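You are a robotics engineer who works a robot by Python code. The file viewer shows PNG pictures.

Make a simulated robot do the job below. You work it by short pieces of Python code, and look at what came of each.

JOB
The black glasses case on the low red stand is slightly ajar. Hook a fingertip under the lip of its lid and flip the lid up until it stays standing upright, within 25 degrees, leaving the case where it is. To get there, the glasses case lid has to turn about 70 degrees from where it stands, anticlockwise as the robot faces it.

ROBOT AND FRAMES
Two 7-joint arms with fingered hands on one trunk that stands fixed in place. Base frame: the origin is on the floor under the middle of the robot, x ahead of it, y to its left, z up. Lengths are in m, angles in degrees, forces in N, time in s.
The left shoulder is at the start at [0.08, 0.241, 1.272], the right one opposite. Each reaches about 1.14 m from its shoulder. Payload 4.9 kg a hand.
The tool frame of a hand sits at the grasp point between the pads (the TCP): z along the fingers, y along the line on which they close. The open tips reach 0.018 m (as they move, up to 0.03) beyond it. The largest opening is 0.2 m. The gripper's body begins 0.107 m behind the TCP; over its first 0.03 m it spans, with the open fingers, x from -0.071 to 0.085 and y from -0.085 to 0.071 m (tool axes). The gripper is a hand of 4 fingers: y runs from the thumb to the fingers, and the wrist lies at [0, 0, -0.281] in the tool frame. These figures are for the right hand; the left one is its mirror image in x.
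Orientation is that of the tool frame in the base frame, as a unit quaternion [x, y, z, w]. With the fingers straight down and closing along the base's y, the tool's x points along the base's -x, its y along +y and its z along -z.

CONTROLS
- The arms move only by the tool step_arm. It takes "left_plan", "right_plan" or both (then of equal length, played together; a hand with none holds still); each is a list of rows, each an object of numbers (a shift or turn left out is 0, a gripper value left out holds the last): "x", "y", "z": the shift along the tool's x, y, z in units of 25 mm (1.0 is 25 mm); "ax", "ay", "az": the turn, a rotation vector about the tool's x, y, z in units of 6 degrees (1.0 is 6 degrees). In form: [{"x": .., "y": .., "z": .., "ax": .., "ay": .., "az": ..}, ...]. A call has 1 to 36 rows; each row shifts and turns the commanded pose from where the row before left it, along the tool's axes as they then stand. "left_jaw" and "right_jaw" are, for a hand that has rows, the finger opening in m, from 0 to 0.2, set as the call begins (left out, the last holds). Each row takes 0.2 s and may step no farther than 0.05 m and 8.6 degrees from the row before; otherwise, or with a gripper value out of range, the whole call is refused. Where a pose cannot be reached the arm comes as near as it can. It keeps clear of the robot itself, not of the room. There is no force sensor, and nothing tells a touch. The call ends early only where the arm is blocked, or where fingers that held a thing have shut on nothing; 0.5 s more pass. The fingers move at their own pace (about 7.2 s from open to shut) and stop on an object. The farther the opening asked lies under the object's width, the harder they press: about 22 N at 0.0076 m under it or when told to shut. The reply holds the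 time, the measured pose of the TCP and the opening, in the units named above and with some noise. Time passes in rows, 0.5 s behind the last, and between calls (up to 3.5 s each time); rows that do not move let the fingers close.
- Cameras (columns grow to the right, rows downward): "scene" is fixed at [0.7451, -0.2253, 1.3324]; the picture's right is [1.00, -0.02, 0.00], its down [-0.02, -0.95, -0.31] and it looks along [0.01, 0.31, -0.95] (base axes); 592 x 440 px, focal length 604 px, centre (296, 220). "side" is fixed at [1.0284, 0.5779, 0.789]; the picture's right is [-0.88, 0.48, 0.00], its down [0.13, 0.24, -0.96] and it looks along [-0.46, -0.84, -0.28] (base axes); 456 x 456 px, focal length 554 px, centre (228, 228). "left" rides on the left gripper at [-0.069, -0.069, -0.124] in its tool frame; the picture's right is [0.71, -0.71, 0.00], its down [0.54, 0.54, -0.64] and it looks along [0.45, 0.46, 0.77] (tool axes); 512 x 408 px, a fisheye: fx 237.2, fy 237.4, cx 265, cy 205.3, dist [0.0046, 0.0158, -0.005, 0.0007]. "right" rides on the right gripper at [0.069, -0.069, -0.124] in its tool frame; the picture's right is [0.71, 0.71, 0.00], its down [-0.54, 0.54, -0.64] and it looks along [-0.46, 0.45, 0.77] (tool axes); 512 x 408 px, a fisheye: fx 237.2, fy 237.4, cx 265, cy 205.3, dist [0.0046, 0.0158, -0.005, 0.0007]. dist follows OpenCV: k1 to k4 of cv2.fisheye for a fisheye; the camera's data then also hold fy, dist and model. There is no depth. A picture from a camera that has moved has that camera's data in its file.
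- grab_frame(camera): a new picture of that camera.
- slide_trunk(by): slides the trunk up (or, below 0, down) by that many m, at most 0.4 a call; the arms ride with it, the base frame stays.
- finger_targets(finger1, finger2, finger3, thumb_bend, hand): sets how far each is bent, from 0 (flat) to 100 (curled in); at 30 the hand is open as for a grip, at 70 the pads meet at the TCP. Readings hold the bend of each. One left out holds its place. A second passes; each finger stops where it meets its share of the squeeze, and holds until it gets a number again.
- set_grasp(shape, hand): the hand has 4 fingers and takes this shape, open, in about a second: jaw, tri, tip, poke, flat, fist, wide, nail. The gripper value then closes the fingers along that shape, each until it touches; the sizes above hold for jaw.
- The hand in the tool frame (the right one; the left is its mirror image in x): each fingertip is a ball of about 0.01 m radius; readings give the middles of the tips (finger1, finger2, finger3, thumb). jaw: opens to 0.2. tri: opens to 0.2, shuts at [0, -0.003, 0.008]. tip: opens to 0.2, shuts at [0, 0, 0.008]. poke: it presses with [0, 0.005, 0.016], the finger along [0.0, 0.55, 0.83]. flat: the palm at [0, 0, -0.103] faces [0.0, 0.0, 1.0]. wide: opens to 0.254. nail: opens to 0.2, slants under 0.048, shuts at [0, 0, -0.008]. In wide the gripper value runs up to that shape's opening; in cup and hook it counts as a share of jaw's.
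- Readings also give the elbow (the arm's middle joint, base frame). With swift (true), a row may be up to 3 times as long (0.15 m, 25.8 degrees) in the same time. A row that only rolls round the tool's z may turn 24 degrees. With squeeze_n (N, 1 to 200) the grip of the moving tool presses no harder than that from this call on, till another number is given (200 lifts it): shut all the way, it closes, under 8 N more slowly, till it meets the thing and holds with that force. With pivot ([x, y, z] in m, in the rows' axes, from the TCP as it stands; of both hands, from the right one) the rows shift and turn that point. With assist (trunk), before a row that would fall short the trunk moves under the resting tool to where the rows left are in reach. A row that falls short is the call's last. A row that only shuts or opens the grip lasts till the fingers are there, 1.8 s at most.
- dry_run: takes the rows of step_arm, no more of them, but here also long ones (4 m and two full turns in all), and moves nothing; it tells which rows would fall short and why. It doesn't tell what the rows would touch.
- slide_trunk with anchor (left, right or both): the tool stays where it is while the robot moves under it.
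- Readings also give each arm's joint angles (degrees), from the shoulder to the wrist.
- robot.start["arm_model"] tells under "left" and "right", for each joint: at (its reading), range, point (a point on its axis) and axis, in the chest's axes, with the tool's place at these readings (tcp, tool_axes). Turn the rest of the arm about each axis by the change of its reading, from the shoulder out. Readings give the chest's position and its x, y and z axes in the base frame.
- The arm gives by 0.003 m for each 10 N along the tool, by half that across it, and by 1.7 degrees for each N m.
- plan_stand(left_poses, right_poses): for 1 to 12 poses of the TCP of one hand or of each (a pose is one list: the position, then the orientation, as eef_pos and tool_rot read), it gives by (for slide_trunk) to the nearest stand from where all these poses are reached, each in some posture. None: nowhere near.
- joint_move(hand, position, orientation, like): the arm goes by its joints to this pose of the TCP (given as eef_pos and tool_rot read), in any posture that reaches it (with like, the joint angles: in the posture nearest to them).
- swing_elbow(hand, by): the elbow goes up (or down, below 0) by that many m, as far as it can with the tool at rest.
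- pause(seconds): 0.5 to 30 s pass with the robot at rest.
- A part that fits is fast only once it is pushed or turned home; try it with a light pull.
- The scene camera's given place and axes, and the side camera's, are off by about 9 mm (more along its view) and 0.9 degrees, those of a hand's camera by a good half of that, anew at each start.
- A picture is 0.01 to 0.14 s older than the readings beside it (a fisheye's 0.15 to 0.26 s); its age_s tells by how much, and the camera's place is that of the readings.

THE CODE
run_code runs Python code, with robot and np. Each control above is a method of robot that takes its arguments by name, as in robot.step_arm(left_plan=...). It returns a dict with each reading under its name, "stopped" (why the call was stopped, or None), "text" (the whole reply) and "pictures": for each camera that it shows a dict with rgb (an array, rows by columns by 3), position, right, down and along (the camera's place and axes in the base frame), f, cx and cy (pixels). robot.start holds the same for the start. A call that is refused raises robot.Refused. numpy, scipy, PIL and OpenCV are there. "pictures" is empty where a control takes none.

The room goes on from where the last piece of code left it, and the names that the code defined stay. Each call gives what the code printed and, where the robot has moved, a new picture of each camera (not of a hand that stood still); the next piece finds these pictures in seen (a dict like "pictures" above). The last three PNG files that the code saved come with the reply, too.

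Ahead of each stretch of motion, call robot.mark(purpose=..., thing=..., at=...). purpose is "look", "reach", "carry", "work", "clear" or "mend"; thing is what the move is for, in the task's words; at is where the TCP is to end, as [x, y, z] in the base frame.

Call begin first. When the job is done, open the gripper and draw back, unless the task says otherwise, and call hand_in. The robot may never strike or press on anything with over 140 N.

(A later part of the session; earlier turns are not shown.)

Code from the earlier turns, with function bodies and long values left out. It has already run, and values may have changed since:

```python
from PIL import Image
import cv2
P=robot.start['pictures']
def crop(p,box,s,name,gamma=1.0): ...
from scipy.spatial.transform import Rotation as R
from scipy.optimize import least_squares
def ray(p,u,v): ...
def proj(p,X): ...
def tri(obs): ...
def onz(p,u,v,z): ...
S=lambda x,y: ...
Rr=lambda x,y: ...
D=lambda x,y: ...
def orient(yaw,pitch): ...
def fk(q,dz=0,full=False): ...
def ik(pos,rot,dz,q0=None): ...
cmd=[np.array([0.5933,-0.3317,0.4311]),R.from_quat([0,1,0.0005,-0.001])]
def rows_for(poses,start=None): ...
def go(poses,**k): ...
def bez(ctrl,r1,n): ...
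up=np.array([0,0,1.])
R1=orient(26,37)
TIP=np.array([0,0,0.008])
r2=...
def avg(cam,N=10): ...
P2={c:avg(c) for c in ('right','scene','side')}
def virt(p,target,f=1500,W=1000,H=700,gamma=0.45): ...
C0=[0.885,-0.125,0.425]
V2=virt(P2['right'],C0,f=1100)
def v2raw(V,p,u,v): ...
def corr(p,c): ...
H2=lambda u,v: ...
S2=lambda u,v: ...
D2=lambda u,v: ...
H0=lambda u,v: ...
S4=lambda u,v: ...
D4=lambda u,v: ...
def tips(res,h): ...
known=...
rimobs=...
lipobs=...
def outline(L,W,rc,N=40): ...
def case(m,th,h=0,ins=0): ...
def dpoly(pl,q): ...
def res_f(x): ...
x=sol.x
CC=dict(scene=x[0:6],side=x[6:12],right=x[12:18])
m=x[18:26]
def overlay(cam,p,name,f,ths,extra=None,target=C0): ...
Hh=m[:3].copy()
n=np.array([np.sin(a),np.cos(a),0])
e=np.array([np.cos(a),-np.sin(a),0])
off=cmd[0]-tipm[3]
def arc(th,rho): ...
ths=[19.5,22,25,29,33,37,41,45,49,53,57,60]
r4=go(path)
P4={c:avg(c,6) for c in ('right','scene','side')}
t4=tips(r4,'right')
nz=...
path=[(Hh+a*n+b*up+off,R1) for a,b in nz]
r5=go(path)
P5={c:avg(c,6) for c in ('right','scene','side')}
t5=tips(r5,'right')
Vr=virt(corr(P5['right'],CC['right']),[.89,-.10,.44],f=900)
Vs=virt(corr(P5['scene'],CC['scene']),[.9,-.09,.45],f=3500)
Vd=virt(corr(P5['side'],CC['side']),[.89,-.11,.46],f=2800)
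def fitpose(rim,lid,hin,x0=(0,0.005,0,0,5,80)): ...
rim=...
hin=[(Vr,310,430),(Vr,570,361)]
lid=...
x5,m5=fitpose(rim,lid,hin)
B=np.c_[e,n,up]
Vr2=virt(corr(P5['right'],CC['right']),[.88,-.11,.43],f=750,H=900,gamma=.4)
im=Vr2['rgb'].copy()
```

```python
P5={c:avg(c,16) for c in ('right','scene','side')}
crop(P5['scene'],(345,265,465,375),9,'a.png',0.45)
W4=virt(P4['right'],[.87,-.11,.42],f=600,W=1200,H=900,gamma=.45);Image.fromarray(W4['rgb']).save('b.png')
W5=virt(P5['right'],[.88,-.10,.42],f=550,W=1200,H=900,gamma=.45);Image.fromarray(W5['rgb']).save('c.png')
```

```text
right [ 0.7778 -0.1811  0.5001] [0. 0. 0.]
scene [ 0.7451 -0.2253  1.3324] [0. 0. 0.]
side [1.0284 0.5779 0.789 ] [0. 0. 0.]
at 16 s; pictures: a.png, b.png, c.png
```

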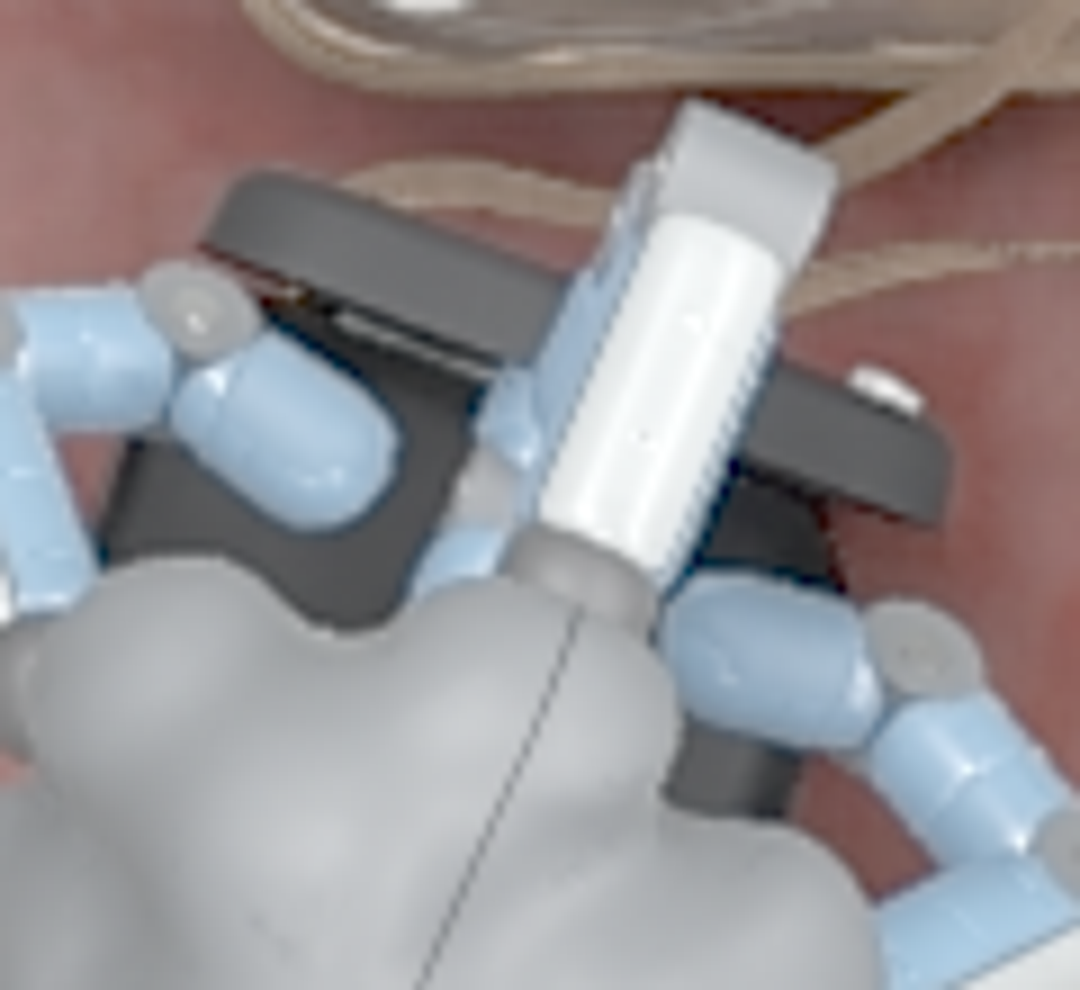

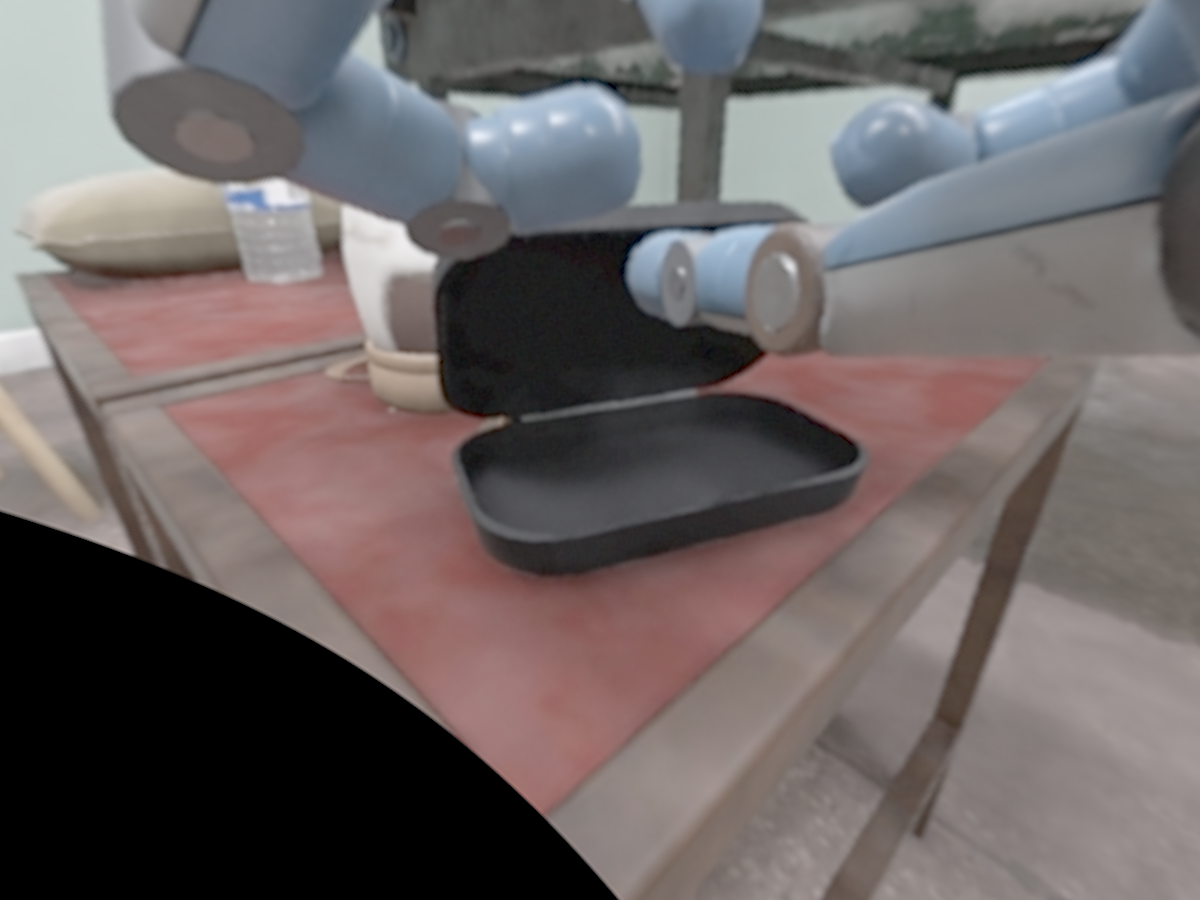

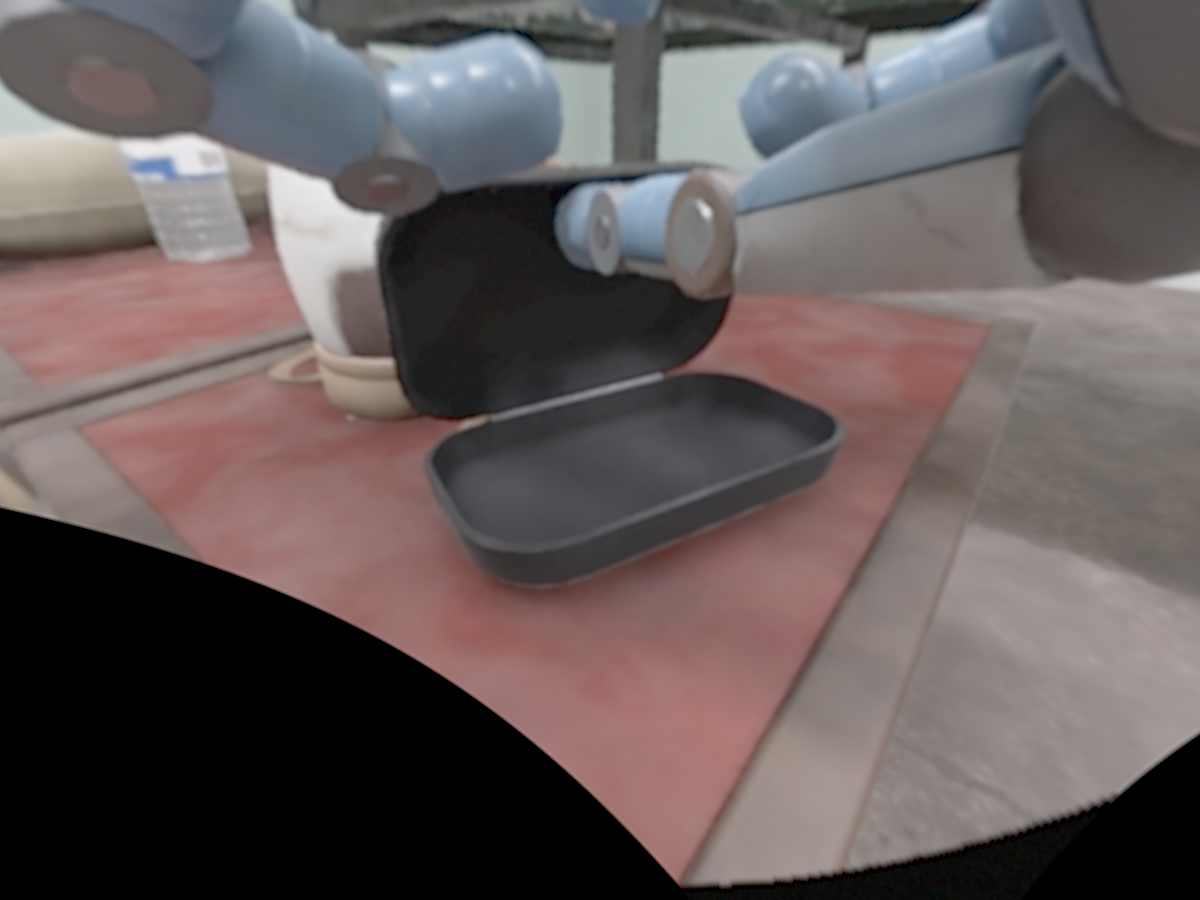

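```python
def HV(V,p,tag):return lambda u,v:(tag,p,v2raw(V,p,u,v))
h2=HV(V2,P2['right'],'r2');h4=HV(W4,P4['right'],'r4');h5=HV(W5,P5['right'],'r5')
h0=lambda u,v:('r0',)+H0(u,v)[1:]
s5=lambda u,v:('scene',P2['scene'],(345+u/9-.5,265+v/9-.5))
cs=corr(P2['scene'],CC['scene']);Vs4=virt(cs,C0,f=3500);s4=lambda u,v:('scene',P2['scene'],v2raw(Vs4,cs,u,v))
ret=lambda L:[(('r0' if o[1] is P['right'] else 'r2'),)+o[1:] if o[0]=='right' else o for o in L]
corners=[[h2(252,642),S2(287,596),D2(760,617),h0(443,160)],[S4(97,128),D4(808,541),h4(163,406),h5(80,428)],[S4(1058,792),h5(990,324)]]
edges=[((0,1),[h4(300,563),h4(420,700),h5(190,550),h2(20,510)]),((0,2),[h4(555,806),h4(800,585),h4(1040,366),h5(686,878),h5(860,565),h2(740,480)])]
states={0:dict(rim=ret(rimobs),lid=ret(lipobs),pin=[]),
4:dict(rim=[h4(453,459),h4(470,508),h4(495,534),h4(540,544),h4(600,535),h4(700,513),h4(800,490),h4(850,472),h4(865,456),h4(830,426),h4(780,403),h4(480,432)],lid=[h4(540,233),h4(620,230),h4(437,300),h4(440,380),h4(470,414),h4(740,370),s4(350,360),s4(420,322),s4(620,211)],pin=[h4(530,418),h4(690,393)]),
5:dict(rim=[h5(424,464),h5(445,505),h5(470,538),h5(525,553),h5(580,542),h5(700,501),h5(800,464),h5(835,445),h5(843,432),h5(810,402),h5(750,379),h5(450,434),s5(112,490),s5(797,790)],lid=[h5(480,183),h5(600,170),h5(380,270),h5(396,370),h5(420,411),h5(450,418),h5(700,351),h5(728,310),s5(350,300),s5(480,355),s5(800,483),s5(197,245),s5(938,525)],pin=[h5(500,417),h5(655,378),s5(350,321),s5(480,374)])}
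def shell(g,pose,th,h=0):
    L,W,rc,ho=g;a=np.radians(pose[3]);nn=np.array([np.sin(a),np.cos(a),0]);ee=np.array([np.cos(a),-np.sin(a),0]);t=np.radians(th);o=outline(L,W,rc,20)
    return pose[:3]+np.outer(o[:,0],ee)+np.outer(o[:,1]+ho,-nn*np.cos(t)+up*np.sin(t))+h*(nn*np.sin(t)+up*np.cos(t))
def pin(pose):
    a=np.radians(pose[3]);return pose[:3]+np.outer(np.linspace(-.06,.06,20),[np.cos(a),-np.sin(a),0])
def unpack(x):
    return dict(scene=x[0:6],side=x[6:12],right=x[12:18]),dict(r0=x[18:21],r2=x[21:24],r4=x[24:27],r5=x[27:30]),x[30:34],x[34:38],x[38:42],x[42:46],np.c_[x[46:52].reshape(3,2),[x[52]]*3]
def F(x):
    C,dp,g,p0,p5,ang,K=unpack(x);o=[]
    def cam(c,p):
        if c in dp:
            q=corr(p,C['right']);q['position']=q['position']+dp[c]/1000;return q
        return corr(p,C[c])
    for k,s in (('scene',1),('side',1),('right',.6)):o+=list(C[k]/(s*np.array([5,5,8,.55,.55,.55])))
    for k in dp:o+=list(dp[k]/.8)
    for Xk,(c,p,uv),s in known:o+=list((proj(corr(p,C[c]),Xk)[0]-uv)/(s*1.5))
    for X,t in zip(K,corners):
        for c,p,uv in t:o+=list((proj(cam(c,p),X)[0]-uv)/.5)
    for (i,j),t in edges:
        for c,p,uv in t:o.append(dpoly(proj(cam(c,p),np.linspace(K[i],K[j],80)),np.array(uv))/.5)
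    for k,pose,ph,th in ((0,p0,0,ang[0]),(4,p0,0,ang[1]),(5,p5,ang[3],ang[2])):
        for key,pl in (('rim',shell(g,pose,ph)),('lid',shell(g,pose,th)),('pin',pin(pose))):
            for c,p,uv in states[k][key]:o.append(dpoly(proj(cam(c,p),pl),np.array(uv))/.6)
    return np.array(o)
y0=np.r_[x[:18],np.zeros(12),.121,.078,.022,.002,m[:4],m5[:4],20,53,78,6,.7901,-.1762,.7916,.0888,1.08,-.18,.40]
sc=np.r_[[5,5,5,.5,.5,.5]*3,[1]*12,[.003]*4,[.003,.003,.003,1]*2,[1]*4,[.003]*7]
s2=least_squares(F,y0,x_scale=sc,loss='soft_l1',max_nfev=80);U=unpack(s2.x)
for u_ in U:print(u_)
print(np.round(s2.fun,1));print((U[4][:3]-U[3][:3])@B,(U[3][:3]-Hh)@B)
```

```text
{'scene': array([-3.5015,  1.4001, -8.0067, -0.3622, -0.1484, -0.6037]), 'side': array([-1.0042, -0.7248, -4.1073,  0.0342,  0.2083,  0.0245]), 'right': array([ -0.6275,   4.2215, -10.0167,   0.1055,  -0.1046,   0.3331])}
{'r0': array([-0.0619,  0.4681,  0.2853]), 'r2': array([ 0.0209, -0.1714, -1.6448]), 'r4': array([ 0.196 ,  0.5535, -0.1094]), 'r5': array([-0.3068, -0.5262,  0.9045])}
[0.1243 0.0764 0.0249 0.0019]
[ 0.9049 -0.081   0.4154 23.23  ]
[ 0.9093 -0.0701  0.4155 21.9424]
[19.9763 58.3938 76.0743  4.1322]
[[ 0.79   -0.1759  0.4003]
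 [ 0.7918  0.0885  0.4003]
 [ 1.1468 -0.1758  0.4003]]
[-0.7  0.3 -1.  -0.7 -0.3 -1.1 -0.2 -0.1 -0.5  0.1  0.4  0.  -0.2  1.4 -2.1  0.3 -0.3  1.  -0.1  0.6  0.4  0.  -0.2 -2.1  0.2  0.7 -0.1 -0.4 -0.7  1.1 -0.2
  0.2 -0.2 -0.2  0.3 -0.5 -0.8 -0.4  0.  -0.   0.1 -1.  -0.1  0.1 -0.5  0.5  0.5  0.4  0.6 -0.1 -0.3 -0.3 -0.3 -0.2 -0.1 -0.6 -1.  -0.5 -0.1 -0.1 -0.   1.
 -0.6  0.4  0.2 -1.4  0.2 -0.3  1.   0.   1.9  0.7  0.   0.2  0.2  0.1  0.8  0.2 -0.  -2.5 -1.5  0.5  0.   0.2  0.3  0.3  0.5  0.1  0.6  0.   0.4  0.3  1.2
  0.2  0.1  0.5  0.2  0.1  1.3  3.2  2.3  0.6  2.   1.6  0.4  1.5  0.6  0.2  1.   0.4  0.3  1.7  0.2  1.8  0.6  1.6  0.   0.7  0.7  0.1  0.   1.9  1.8  0.3
  2.7  1.3  2.3  0.9  1.   0.7  0.1  0.6  0.1  0.3  0.9  0.8  2.2  0.2  0.5  2.1  0.1  0.4  1.3  0.2  0.4  0.2  3.1  3.1  1.7  1.2  0.1  1.4  0.5  1.8  1.8
  0.   3.4  0.1  0.4  0.6  1.   1.2  0.   0.1  0.4  0.5  0.4  0.2  1.7  0.   0.1  3.3  3.8]
[-0.0005  0.0117  0.0001] [-0.0001 -0.002  -0.0014]
at 16 s; pictures: none, as the robot has not moved
```

```python
nz=[(-0.0025,0.058),(-0.005,0.0555),(-0.010,0.053),(-0.020,0.052),(-0.036,0.052),(-0.054,0.054),(-0.068,0.057)]
path=[(Hh+a*n+b*up+off,R1) for a,b in nz]
robot.mark(purpose="mend",thing="glasses case (let it settle flat)",at=path[-1][0].tolist())
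r6=go(path)
P6={c:avg(c,8) for c in ('right','scene','side')}
CC=U[0];g=U[2];p0=U[3];p5=U[4]
def ov(cam,p,name,f,pose,ths,target,extra=None,**k):
    V=virt(corr(p,CC[cam]),target,f=f,**k);im=V['rgb'].copy()
    for th,col in zip(ths,((0,255,0),(255,255,0),(255,0,255))):
        for q in proj(V,shell(g,pose,th)[::3]):cv2.circle(im,tuple(np.round(q).astype(int).tolist()),2,col,-1)
    if extra is not None:
        for X in np.atleast_2d(extra):cv2.circle(im,tuple(np.round(proj(V,X)[0]).astype(int).tolist()),int(f*.01/np.linalg.norm(X-V['position'])),(255,0,0),1)
    Image.fromarray(im).save(name);return V
Vr=ov('right',P6['right'],'a.png',1100,p5,(0,72),[.89,-.10,.44]);Vs=ov('scene',P6['scene'],'b.png',3500,p5,(0,72),[.9,-.09,.45]);Vd=ov('side',P6['side'],'c.png',2800,p5,(0,72),[.89,-.11,.46])
```

```text
stopped None cmd [ 0.8748 -0.1475  0.4764] meas [0.8728, -0.1474, 0.4788] rot err [-0.11 -0.11 -0.16]
[-2.4, 35.6, 22.4, 55.1, 39.9, -80.7, -85.1] [[0.0343, 0.0002, -0.0395], [-0.0002, 0.034, -0.0391], [-0.0344, -0.0005, -0.0384], [-0.0001, 0.0, 0.0081]] poke
right [ 0.7493 -0.2441  0.4967] [0. 0. 0.]
scene [ 0.7451 -0.2253  1.3324] [0. 0. 0.]
side [1.0284 0.5779 0.789 ] [0. 0. 0.]
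at 17 s; pictures: scene, right, side, a.png, b.png, c.png
```

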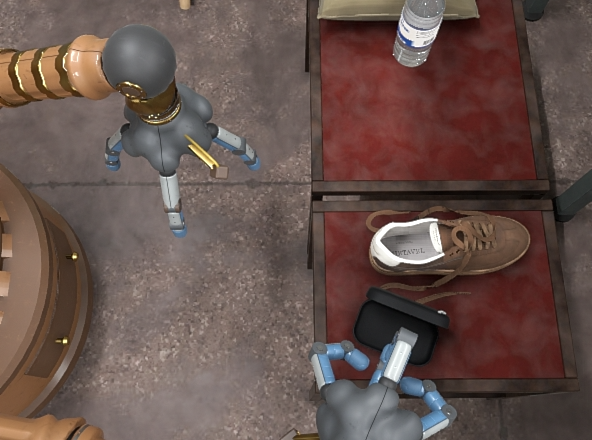

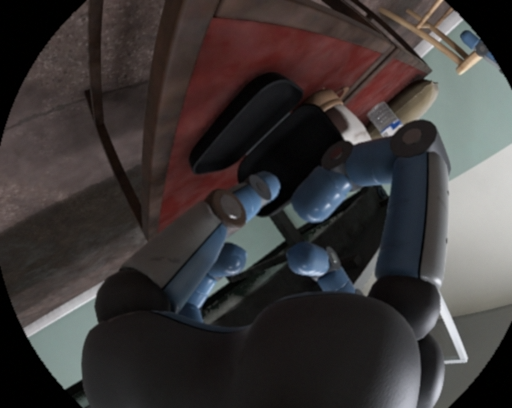

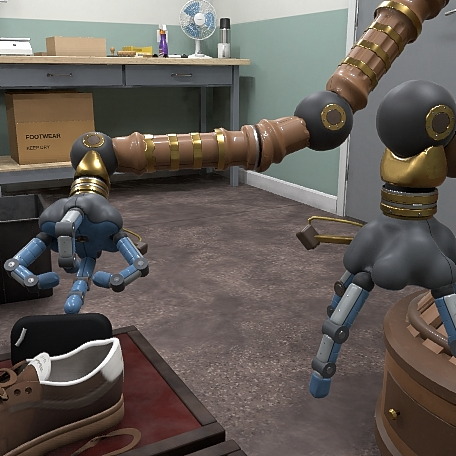

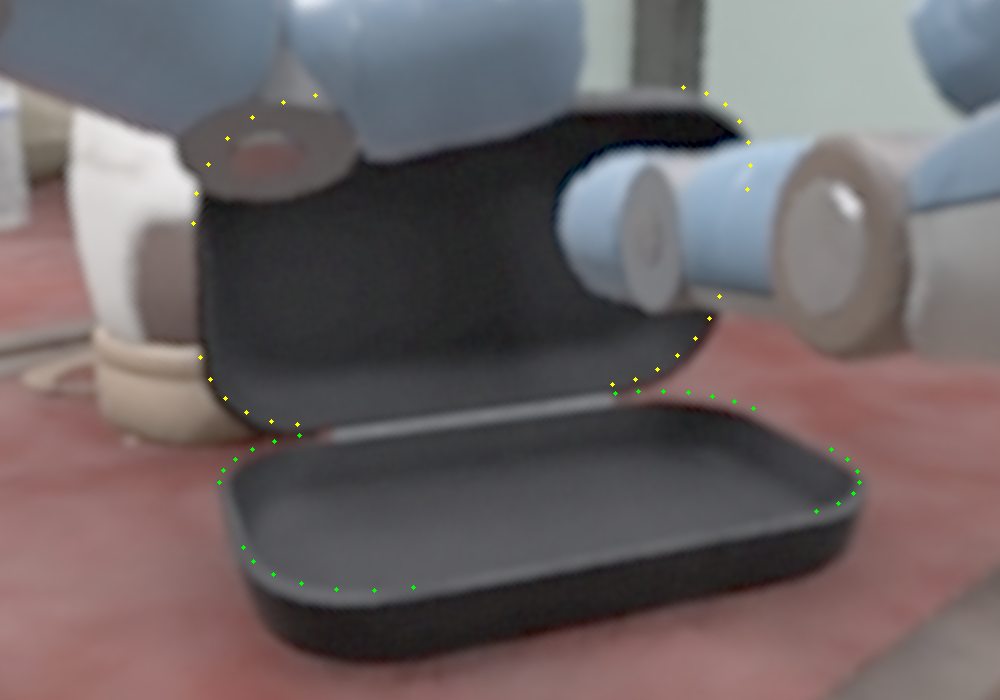

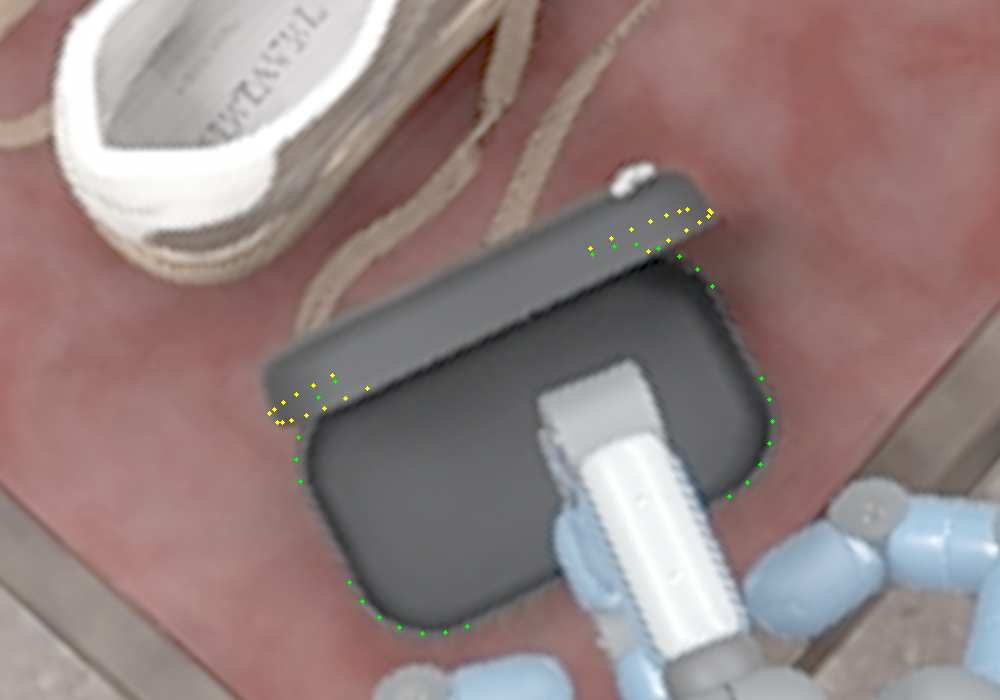

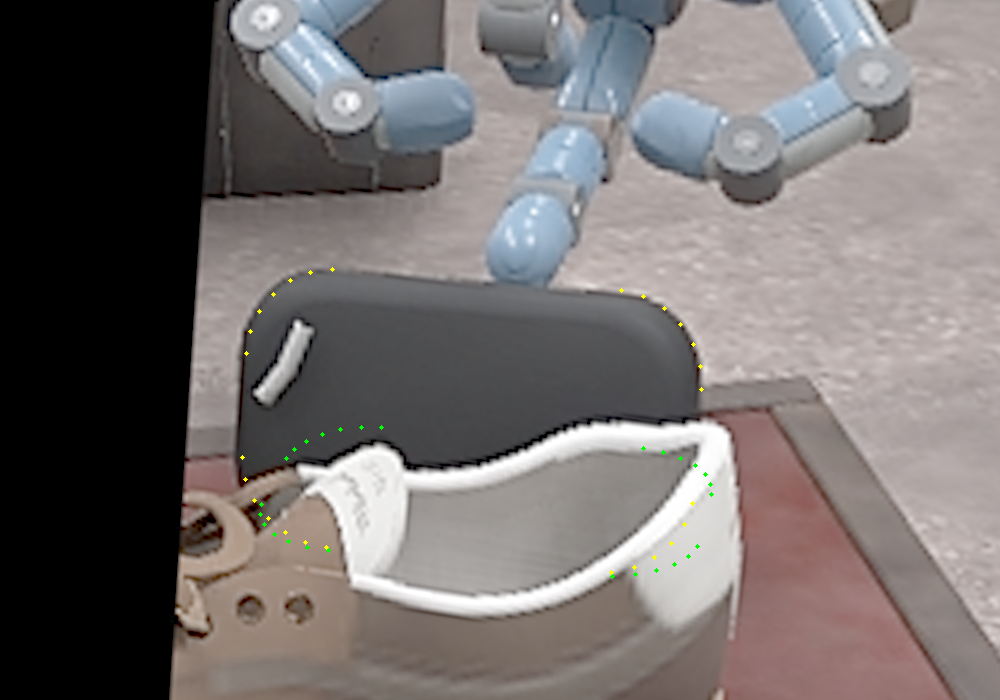

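```python
robot.mark(purpose="mend",thing="glasses case lid (steady the case and finish the lift)",at=cmd[0].tolist())
r7=robot.finger_targets(finger2=62,thumb_bend=62,hand='right')
print(r7['right_bend'],r7['right_fingertips'],r7['right_shape'],r7['right_eef_pos'],r7['stopped'])
P7={c:avg(c,6) for c in ('right','scene','side')}
t7=tips(r7,'right');print((t7-Hh)@B)
V7=ov('right',P7['right'],'a.png',600,p5,(0,70),[.87,-.15,.46],t7,W=1100,H=900);Vd=ov('side',P7['side'],'c.png',2800,p5,(0,70),[.89,-.13,.49],t7)
```

```text
[75.0, 80.0, 75.0, 31.0] [[0.0343, 0.0002, -0.0395], [-0.0002, 0.0167, -0.0334], [-0.0344, -0.0005, -0.0384], [0.0002, -0.0385, 0.0175]] fingers [0.873, -0.1477, 0.4792] None
right [ 0.7495 -0.2444  0.4971] [0. 0. 0.]
scene [ 0.7451 -0.2253  1.3324] [0. 0. 0.]
side [1.0284 0.5779 0.789 ] [0. 0. 0.]
[[-0.0372 -0.1062  0.0864]
 [-0.0022 -0.0925  0.0959]
 [ 0.0315 -0.108   0.0852]
 [-0.0023 -0.0852  0.0212]]
at 19 s; pictures: scene, right, side, a.png, c.png
```

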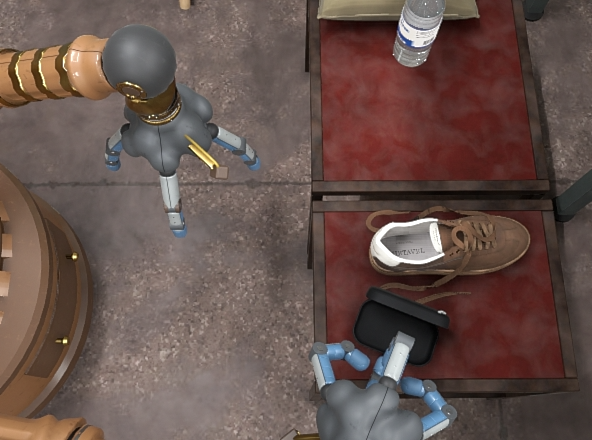

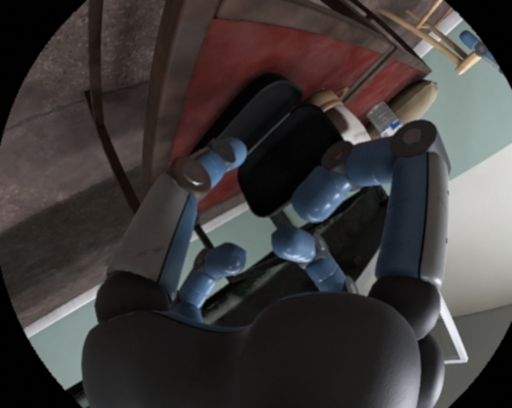

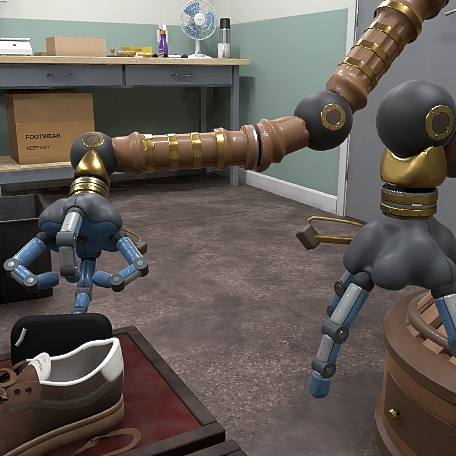

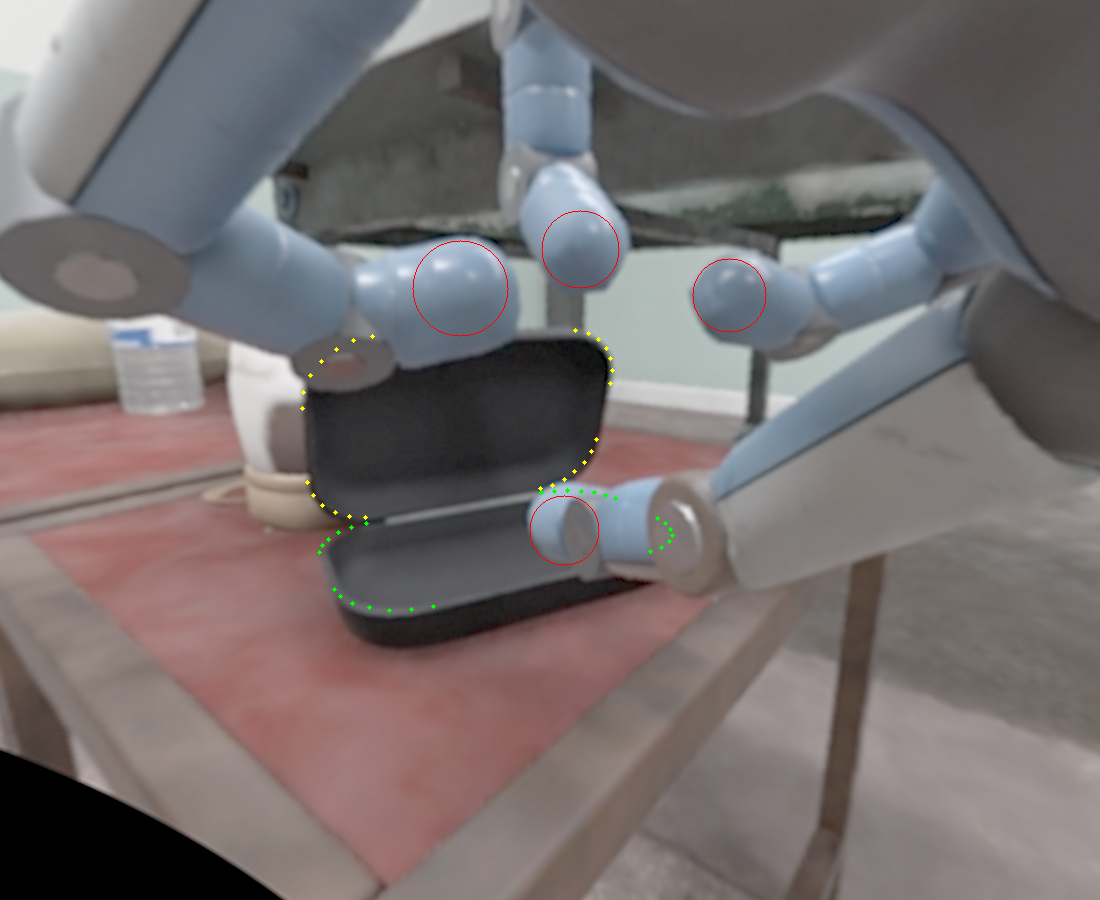

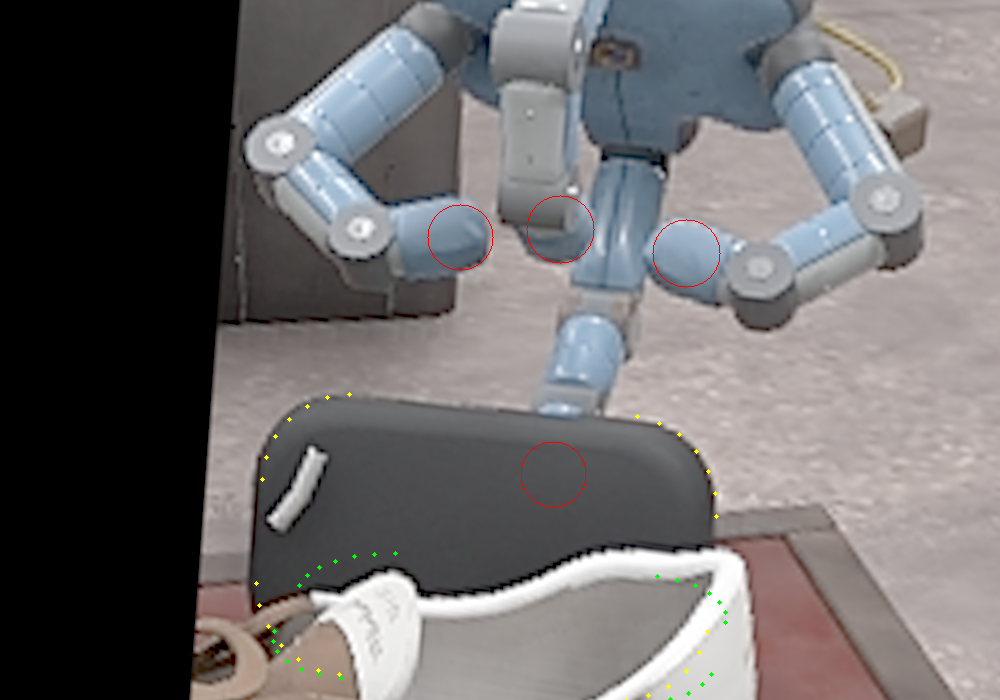

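```python
print(r7['text'])
print(robot.grab_frame(camera='right')['text'])
r8=robot.pause(seconds=0.5)
print(r8['clock'],r8['right_bend'],r8['right_fingertips'],r8['right_shape'],r8['right_eef_pos'],r8['right_opening'])
```

```text
clock: 18.8
left_eef_pos: [0.5668, 0.1536, 0.4576]
left_tool_rot: [0.0, 1.0, 0.001, -0.002]
left_opening: 0.2
left_shape: jaw
left_bend: [30.0, 30.0, 30.0, 30.0]
left_fingertips: [[-0.1107, 0.0001, 0.0065], [-0.0004, 0.1098, 0.0079], [0.11, 0.0001, 0.0075], [-0.0001, -0.1097, 0.0079]]
left_joint angles: [-7.8, 7.6, -2.6, 107.5, 0.3, -114.9, 100.5]
left_elbow: [0.1784, 0.2253, 0.6059]
right_eef_pos: [0.873, -0.1477, 0.4792]
right_tool_rot: [0.202, 0.872, 0.434, 0.101]
right_opening: 0.062
right_shape: fingers
right_bend: [75.0, 80.0, 75.0, 31.0]
right_fingertips: [[0.0343, 0.0002, -0.0395], [-0.0002, 0.0167, -0.0334], [-0.0344, -0.0005, -0.0384], [0.0002, -0.0385, 0.0175]]
right_joint angles: [-2.3, 35.7, 22.4, 55.1, 39.9, -80.8, -85.1]
right_elbow: [0.3707, -0.2448, 0.7018]
trunk travel left (down, up): [-0.06, 0.78]
chest position: [0.0035, -0.0003, 1.0427]
chest axes: [[1.0, 0.0, -0.0043], [0.0, 1.0, 0.0004], [0.0043, -0.0004, 1.0]]
taken
19.3 [75.0, 82.0, 75.0, 32.0] [[0.0343, 0.0002, -0.0395], [0.0002, 0.0088, -0.0304], [-0.0344, -0.0005, -0.0384], [-0.0003, -0.0468, 0.0166]] fingers [0.873, -0.1477, 0.4791] 0.0659
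at 19 s; pictures: scene, right, side
```

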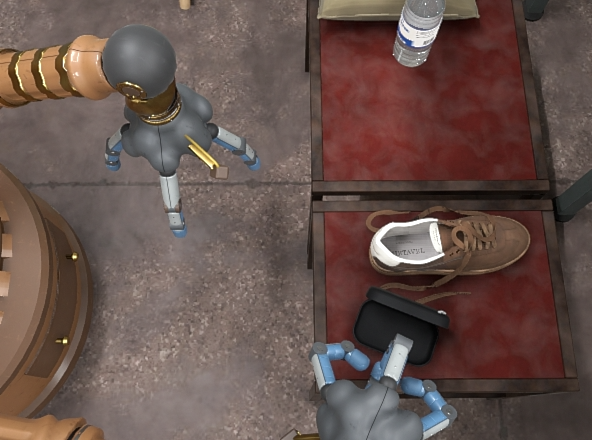

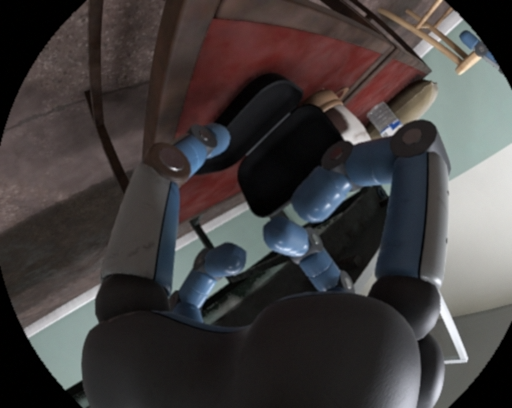

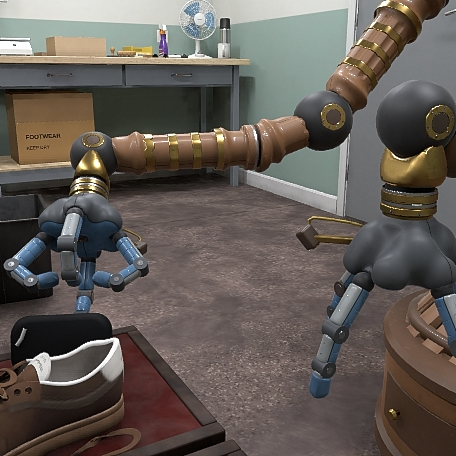

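```python
R2=orient(24,46)
c0=cmd[0]+R1.apply(TIP)
tg=c0+0.003*up-R2.apply(TIP)
robot.mark(purpose="mend",thing="glasses case lid (steady the case and finish the lift)",at=tg.tolist())
r9=go(bez([tg],R2,4));print(r9['clock'],r9['right_bend']);print((tips(r9,'right')-Hh)@B)
```

```text
stopped None cmd [ 0.8753 -0.1468  0.4803] meas [0.8747, -0.1457, 0.4819] rot err [-0.05 -0.01 -0.28]
[-2.5, 37.8, 18.3, 55.9, 32.2, -83.4, -80.2] [[0.0343, 0.0002, -0.0395], [-0.0001, 0.0117, -0.0156], [-0.0344, -0.0005, -0.0384], [0.0012, -0.0287, 0.0078]] fingers
20.6 [75.0, 77.0, 75.0, 62.0]
[[-0.0355 -0.1007  0.0937]
 [-0.001  -0.0758  0.0845]
 [ 0.0332 -0.1005  0.0925]
 [-0.0023 -0.0887  0.0396]]
at 21 s; pictures: scene, right, side
```

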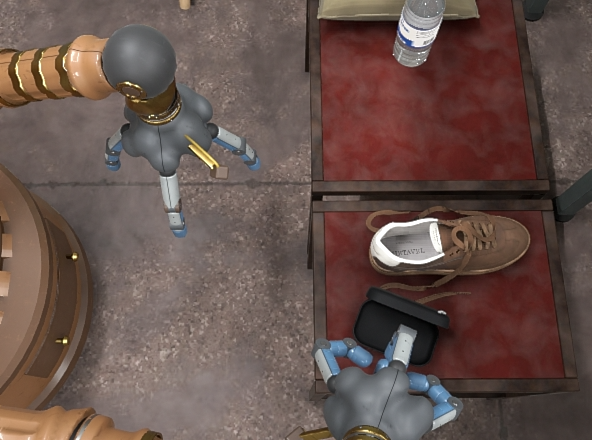

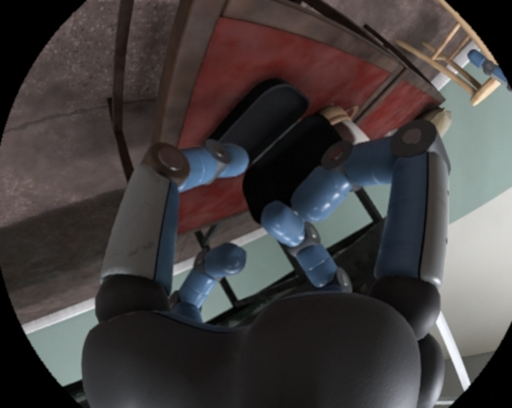

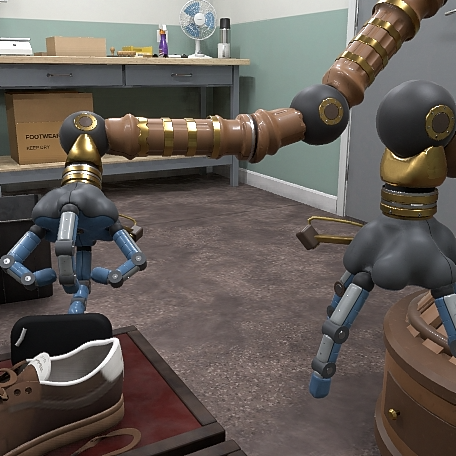

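```python
r10=robot.pause(seconds=2.2)
print(r10['clock'],r10['right_bend'],r10['right_fingertips'],r10['right_eef_pos'])
P10={c:avg(c,8) for c in ('right','scene','side')}
t10=tips(r10,'right');print((t10-Hh)@B)
V10=ov('right',P10['right'],'a.png',600,p5,(0,70),[.86,-.17,.47],t10,W=1200,H=1000);Vd=ov('side',P10['side'],'c.png',2800,p5,(0,70),[.89,-.13,.49],t10);Vs=ov('scene',P10['scene'],'b.png',3500,p5,(0,70),[.9,-.09,.45],t10)
```

```text
22.8 [75.0, 62.0, 75.0, 62.0] [[0.0343, 0.0002, -0.0395], [-0.0001, 0.03, 0.0076], [-0.0344, -0.0005, -0.0384], [0.0012, -0.0265, 0.0055]] [0.8745, -0.1458, 0.4817]
right [ 0.7557 -0.2416  0.5224] [0. 0. 0.]
scene [ 0.7451 -0.2253  1.3324] [0. 0. 0.]
side [1.0284 0.5779 0.789 ] [0. 0. 0.]
[[-0.0356 -0.1009  0.0935]
 [-0.0012 -0.0467  0.0803]
 [ 0.0331 -0.1006  0.0923]
 [-0.0025 -0.0889  0.0426]]
at 23 s; pictures: scene, side, a.png, c.png, b.png
```

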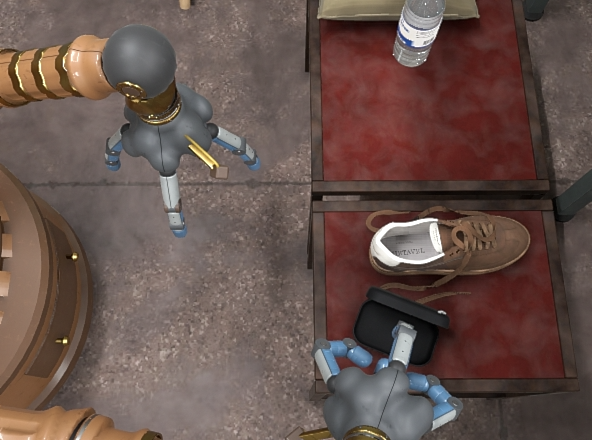

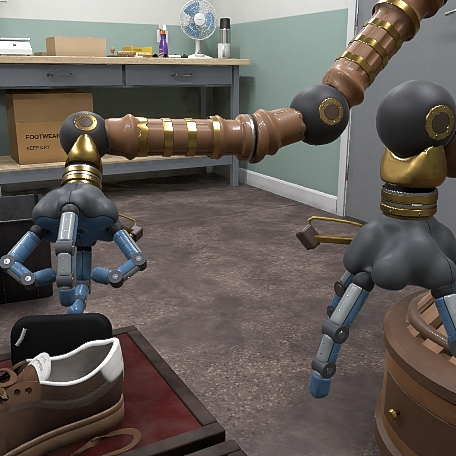

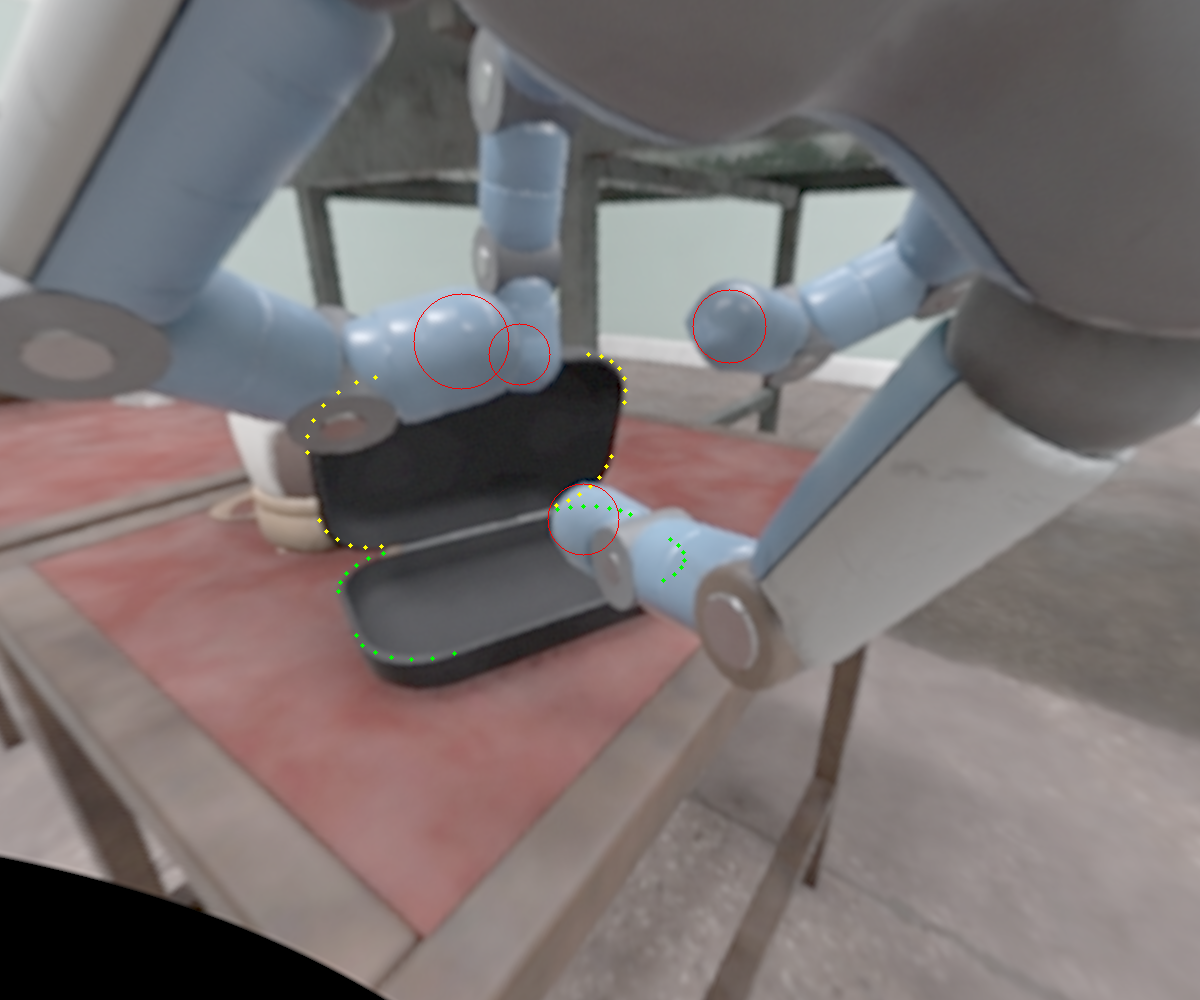

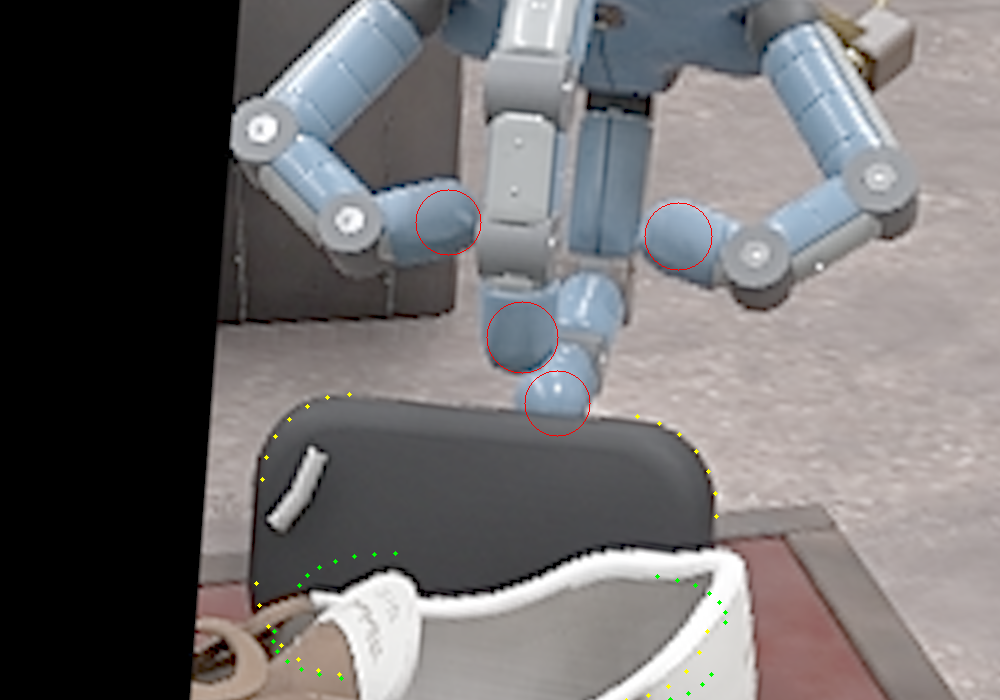

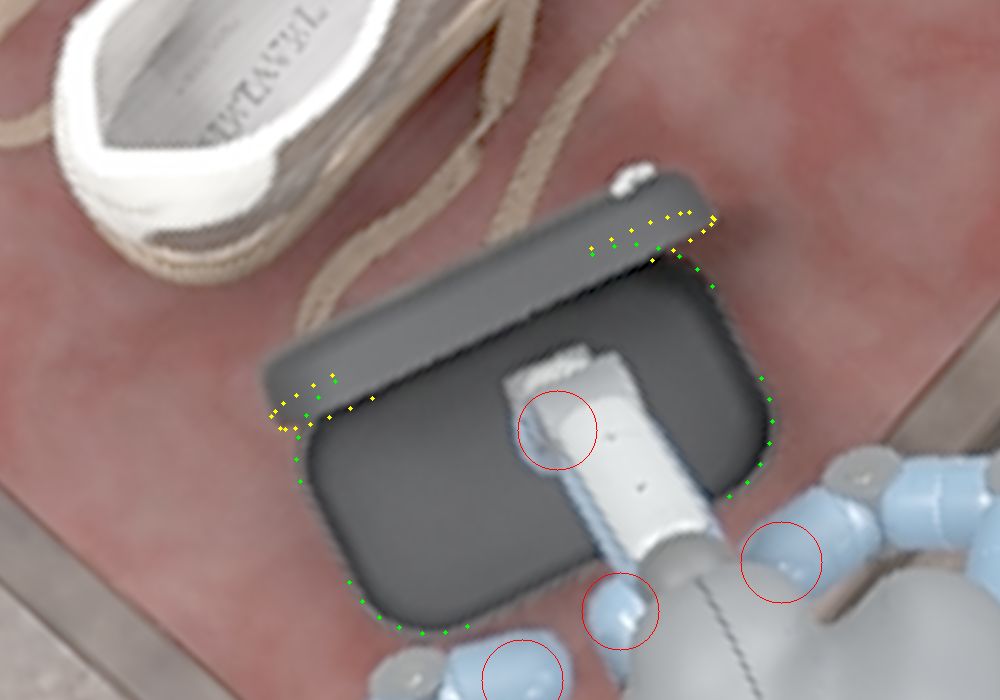

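```python
def intool(V,res,u,v,x=0.011):
    o,d=ray(V,u,v);Rm=R.from_quat(res['right_tool_rot']);o=Rm.inv().apply(o-res['right_eef_pos']);d=Rm.inv().apply(d);return (o+d*(x-o[0])/d[0])[1:]
print('thumb dj',intool(V10,r10,611,567),'kn',intool(V10,r10,732,630,.013))
print('f2 dj',intool(V10,r10,485,260),'kn',intool(V10,r10,485,80,.013))
pc=corr(P['right'],CC['right'])
print('open thumb dj',intool(pc,robot.start,132,92),'kn',intool(pc,robot.start,115,136,.013))
pc=corr(P2['right'],CC['right'])
print('poke thumb dj',intool(pc,r2,260,186),'kn',intool(pc,r2,227,205,.013))
# case pose now, from the scene and hand pictures
rim=[(V10,340,593),(V10,360,645),(V10,390,662),(V10,420,664),(V10,470,652),(V10,560,618),(V10,600,602),(V10,360,566),(Vs,300,470),(Vs,325,535),(Vs,365,608),(Vs,430,635),(Vs,520,602),(Vs,740,491),(Vs,774,425),(Vs,740,332)]
lid=[(V10,565,361),(V10,622,385),(V10,615,440),(V10,312,480),(V10,335,537),(Vs,380,389),(Vs,500,328),(Vs,620,268)]
def fit2(rim,lid,pins,Vh,x0):
    def f(x):
        o=list(x[5:8]/0.0015)
        for obs,pl in ((rim,shell(g,x[:4],0)),(lid,shell(g,x[:4],x[4])),(pins,pin(x[:4]))):
            for V,u,v in obs:o.append(dpoly(proj(V,pl+(x[5:8] if V is Vh else 0)),np.array([u,v]))/2)
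        return o
    s=least_squares(f,np.r_[x0,0,0,0],x_scale=[.002]*3+[1,1]+[.002]*3,loss='soft_l1');print(s.x,np.round(s.fun,1));return s.x
x10=fit2(rim,lid,[(V10,405,546),(V10,540,516)],V10,np.r_[p5,71]);print((x10[:3]-Hh)@B,(x10[:3]-p0[:3])@B)
```

```text
thumb dj [-0.0467 -0.0183] kn [-0.0696 -0.0531]
f2 dj [ 0.0439 -0.0161] kn [ 0.0602 -0.0529]
open thumb dj [-0.1065 -0.0241] kn [-0.0927 -0.0624]
poke thumb dj [-0.017  -0.0187] kn [-0.0382 -0.056 ]
[ 0.9094 -0.0707  0.4143 21.9555 71.6072  0.0002  0.0008 -0.0006] [ 0.2  0.5 -0.4  0.4  0.3  0.8  0.6  0.2  1.   1.9  0.3  0.4  0.8  1.4  0.2  0.4  0.1  0.4  1.3  1.6  0.3  0.5  0.1  1.4  0.7  0.2  0.8  1.   0.7]
[-0.0003  0.0092 -0.0024] [-0.0002  0.0113 -0.001 ]
at 23 s; pictures: none, as the robot has not moved
```

```python
H1=np.array([0.9094,-0.0705,0.4146]);a=np.radians(22);n1=np.array([np.sin(a),np.cos(a),0]);e1=np.array([np.cos(a),-np.sin(a),0]);B1=np.c_[e1,n1,up]
offT=cmd[0]-t10[3];print((t10-H1)@B1)
tg=H1-0.0735*n1+0.0098*up+offT
robot.mark(purpose="reach",thing="rim of the glasses case and lip of its lid",at=tg.tolist())
r11=go(bez([tg-0.012*n1+0.018*up,tg+0.007*up,tg],R2,7))
P11={c:avg(c,8) for c in ('right','scene','side')}
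t11=tips(r11,'right');print((t11-H1)@B1)
ov('right',P11['right'],'a.png',1000,x10[:4],(0,x10[4]),[.88,-.12,.435],t11,W=1100,H=900);ov('scene',P11['scene'],'b.png',3500,x10[:4],(0,x10[4]),[.9,-.09,.45],t11);
```

```text
[[-0.0395 -0.1088  0.0957]
 [-0.003  -0.056   0.0825]
 [ 0.0291 -0.1113  0.0944]
 [-0.0059 -0.0981  0.0447]]
stopped None cmd [ 0.89   -0.1263  0.4454] meas [0.8888, -0.1248, 0.4468] rot err [-0.01 -0.02 -0.3 ]
[-2.5, 41.0, 17.9, 45.1, 32.2, -76.4, -83.6] [[0.0343, 0.0002, -0.0395], [-0.0001, 0.03, 0.0076], [-0.0344, -0.0005, -0.0384], [-0.0001, -0.0244, 0.003]] fingers
right [ 0.7694 -0.2216  0.4878] [0. 0. 0.]
scene [ 0.7451 -0.2253  1.3324] [0. 0. 0.]
side [1.0284 0.5779 0.789 ] [0. 0. 0.]
[[-0.0341 -0.084   0.0607]
 [ 0.0024 -0.0312  0.0476]
 [ 0.0345 -0.0865  0.0595]
 [ 0.0007 -0.0735  0.0131]]
at 25 s; pictures: scene, right, side, a.png, b.png
```

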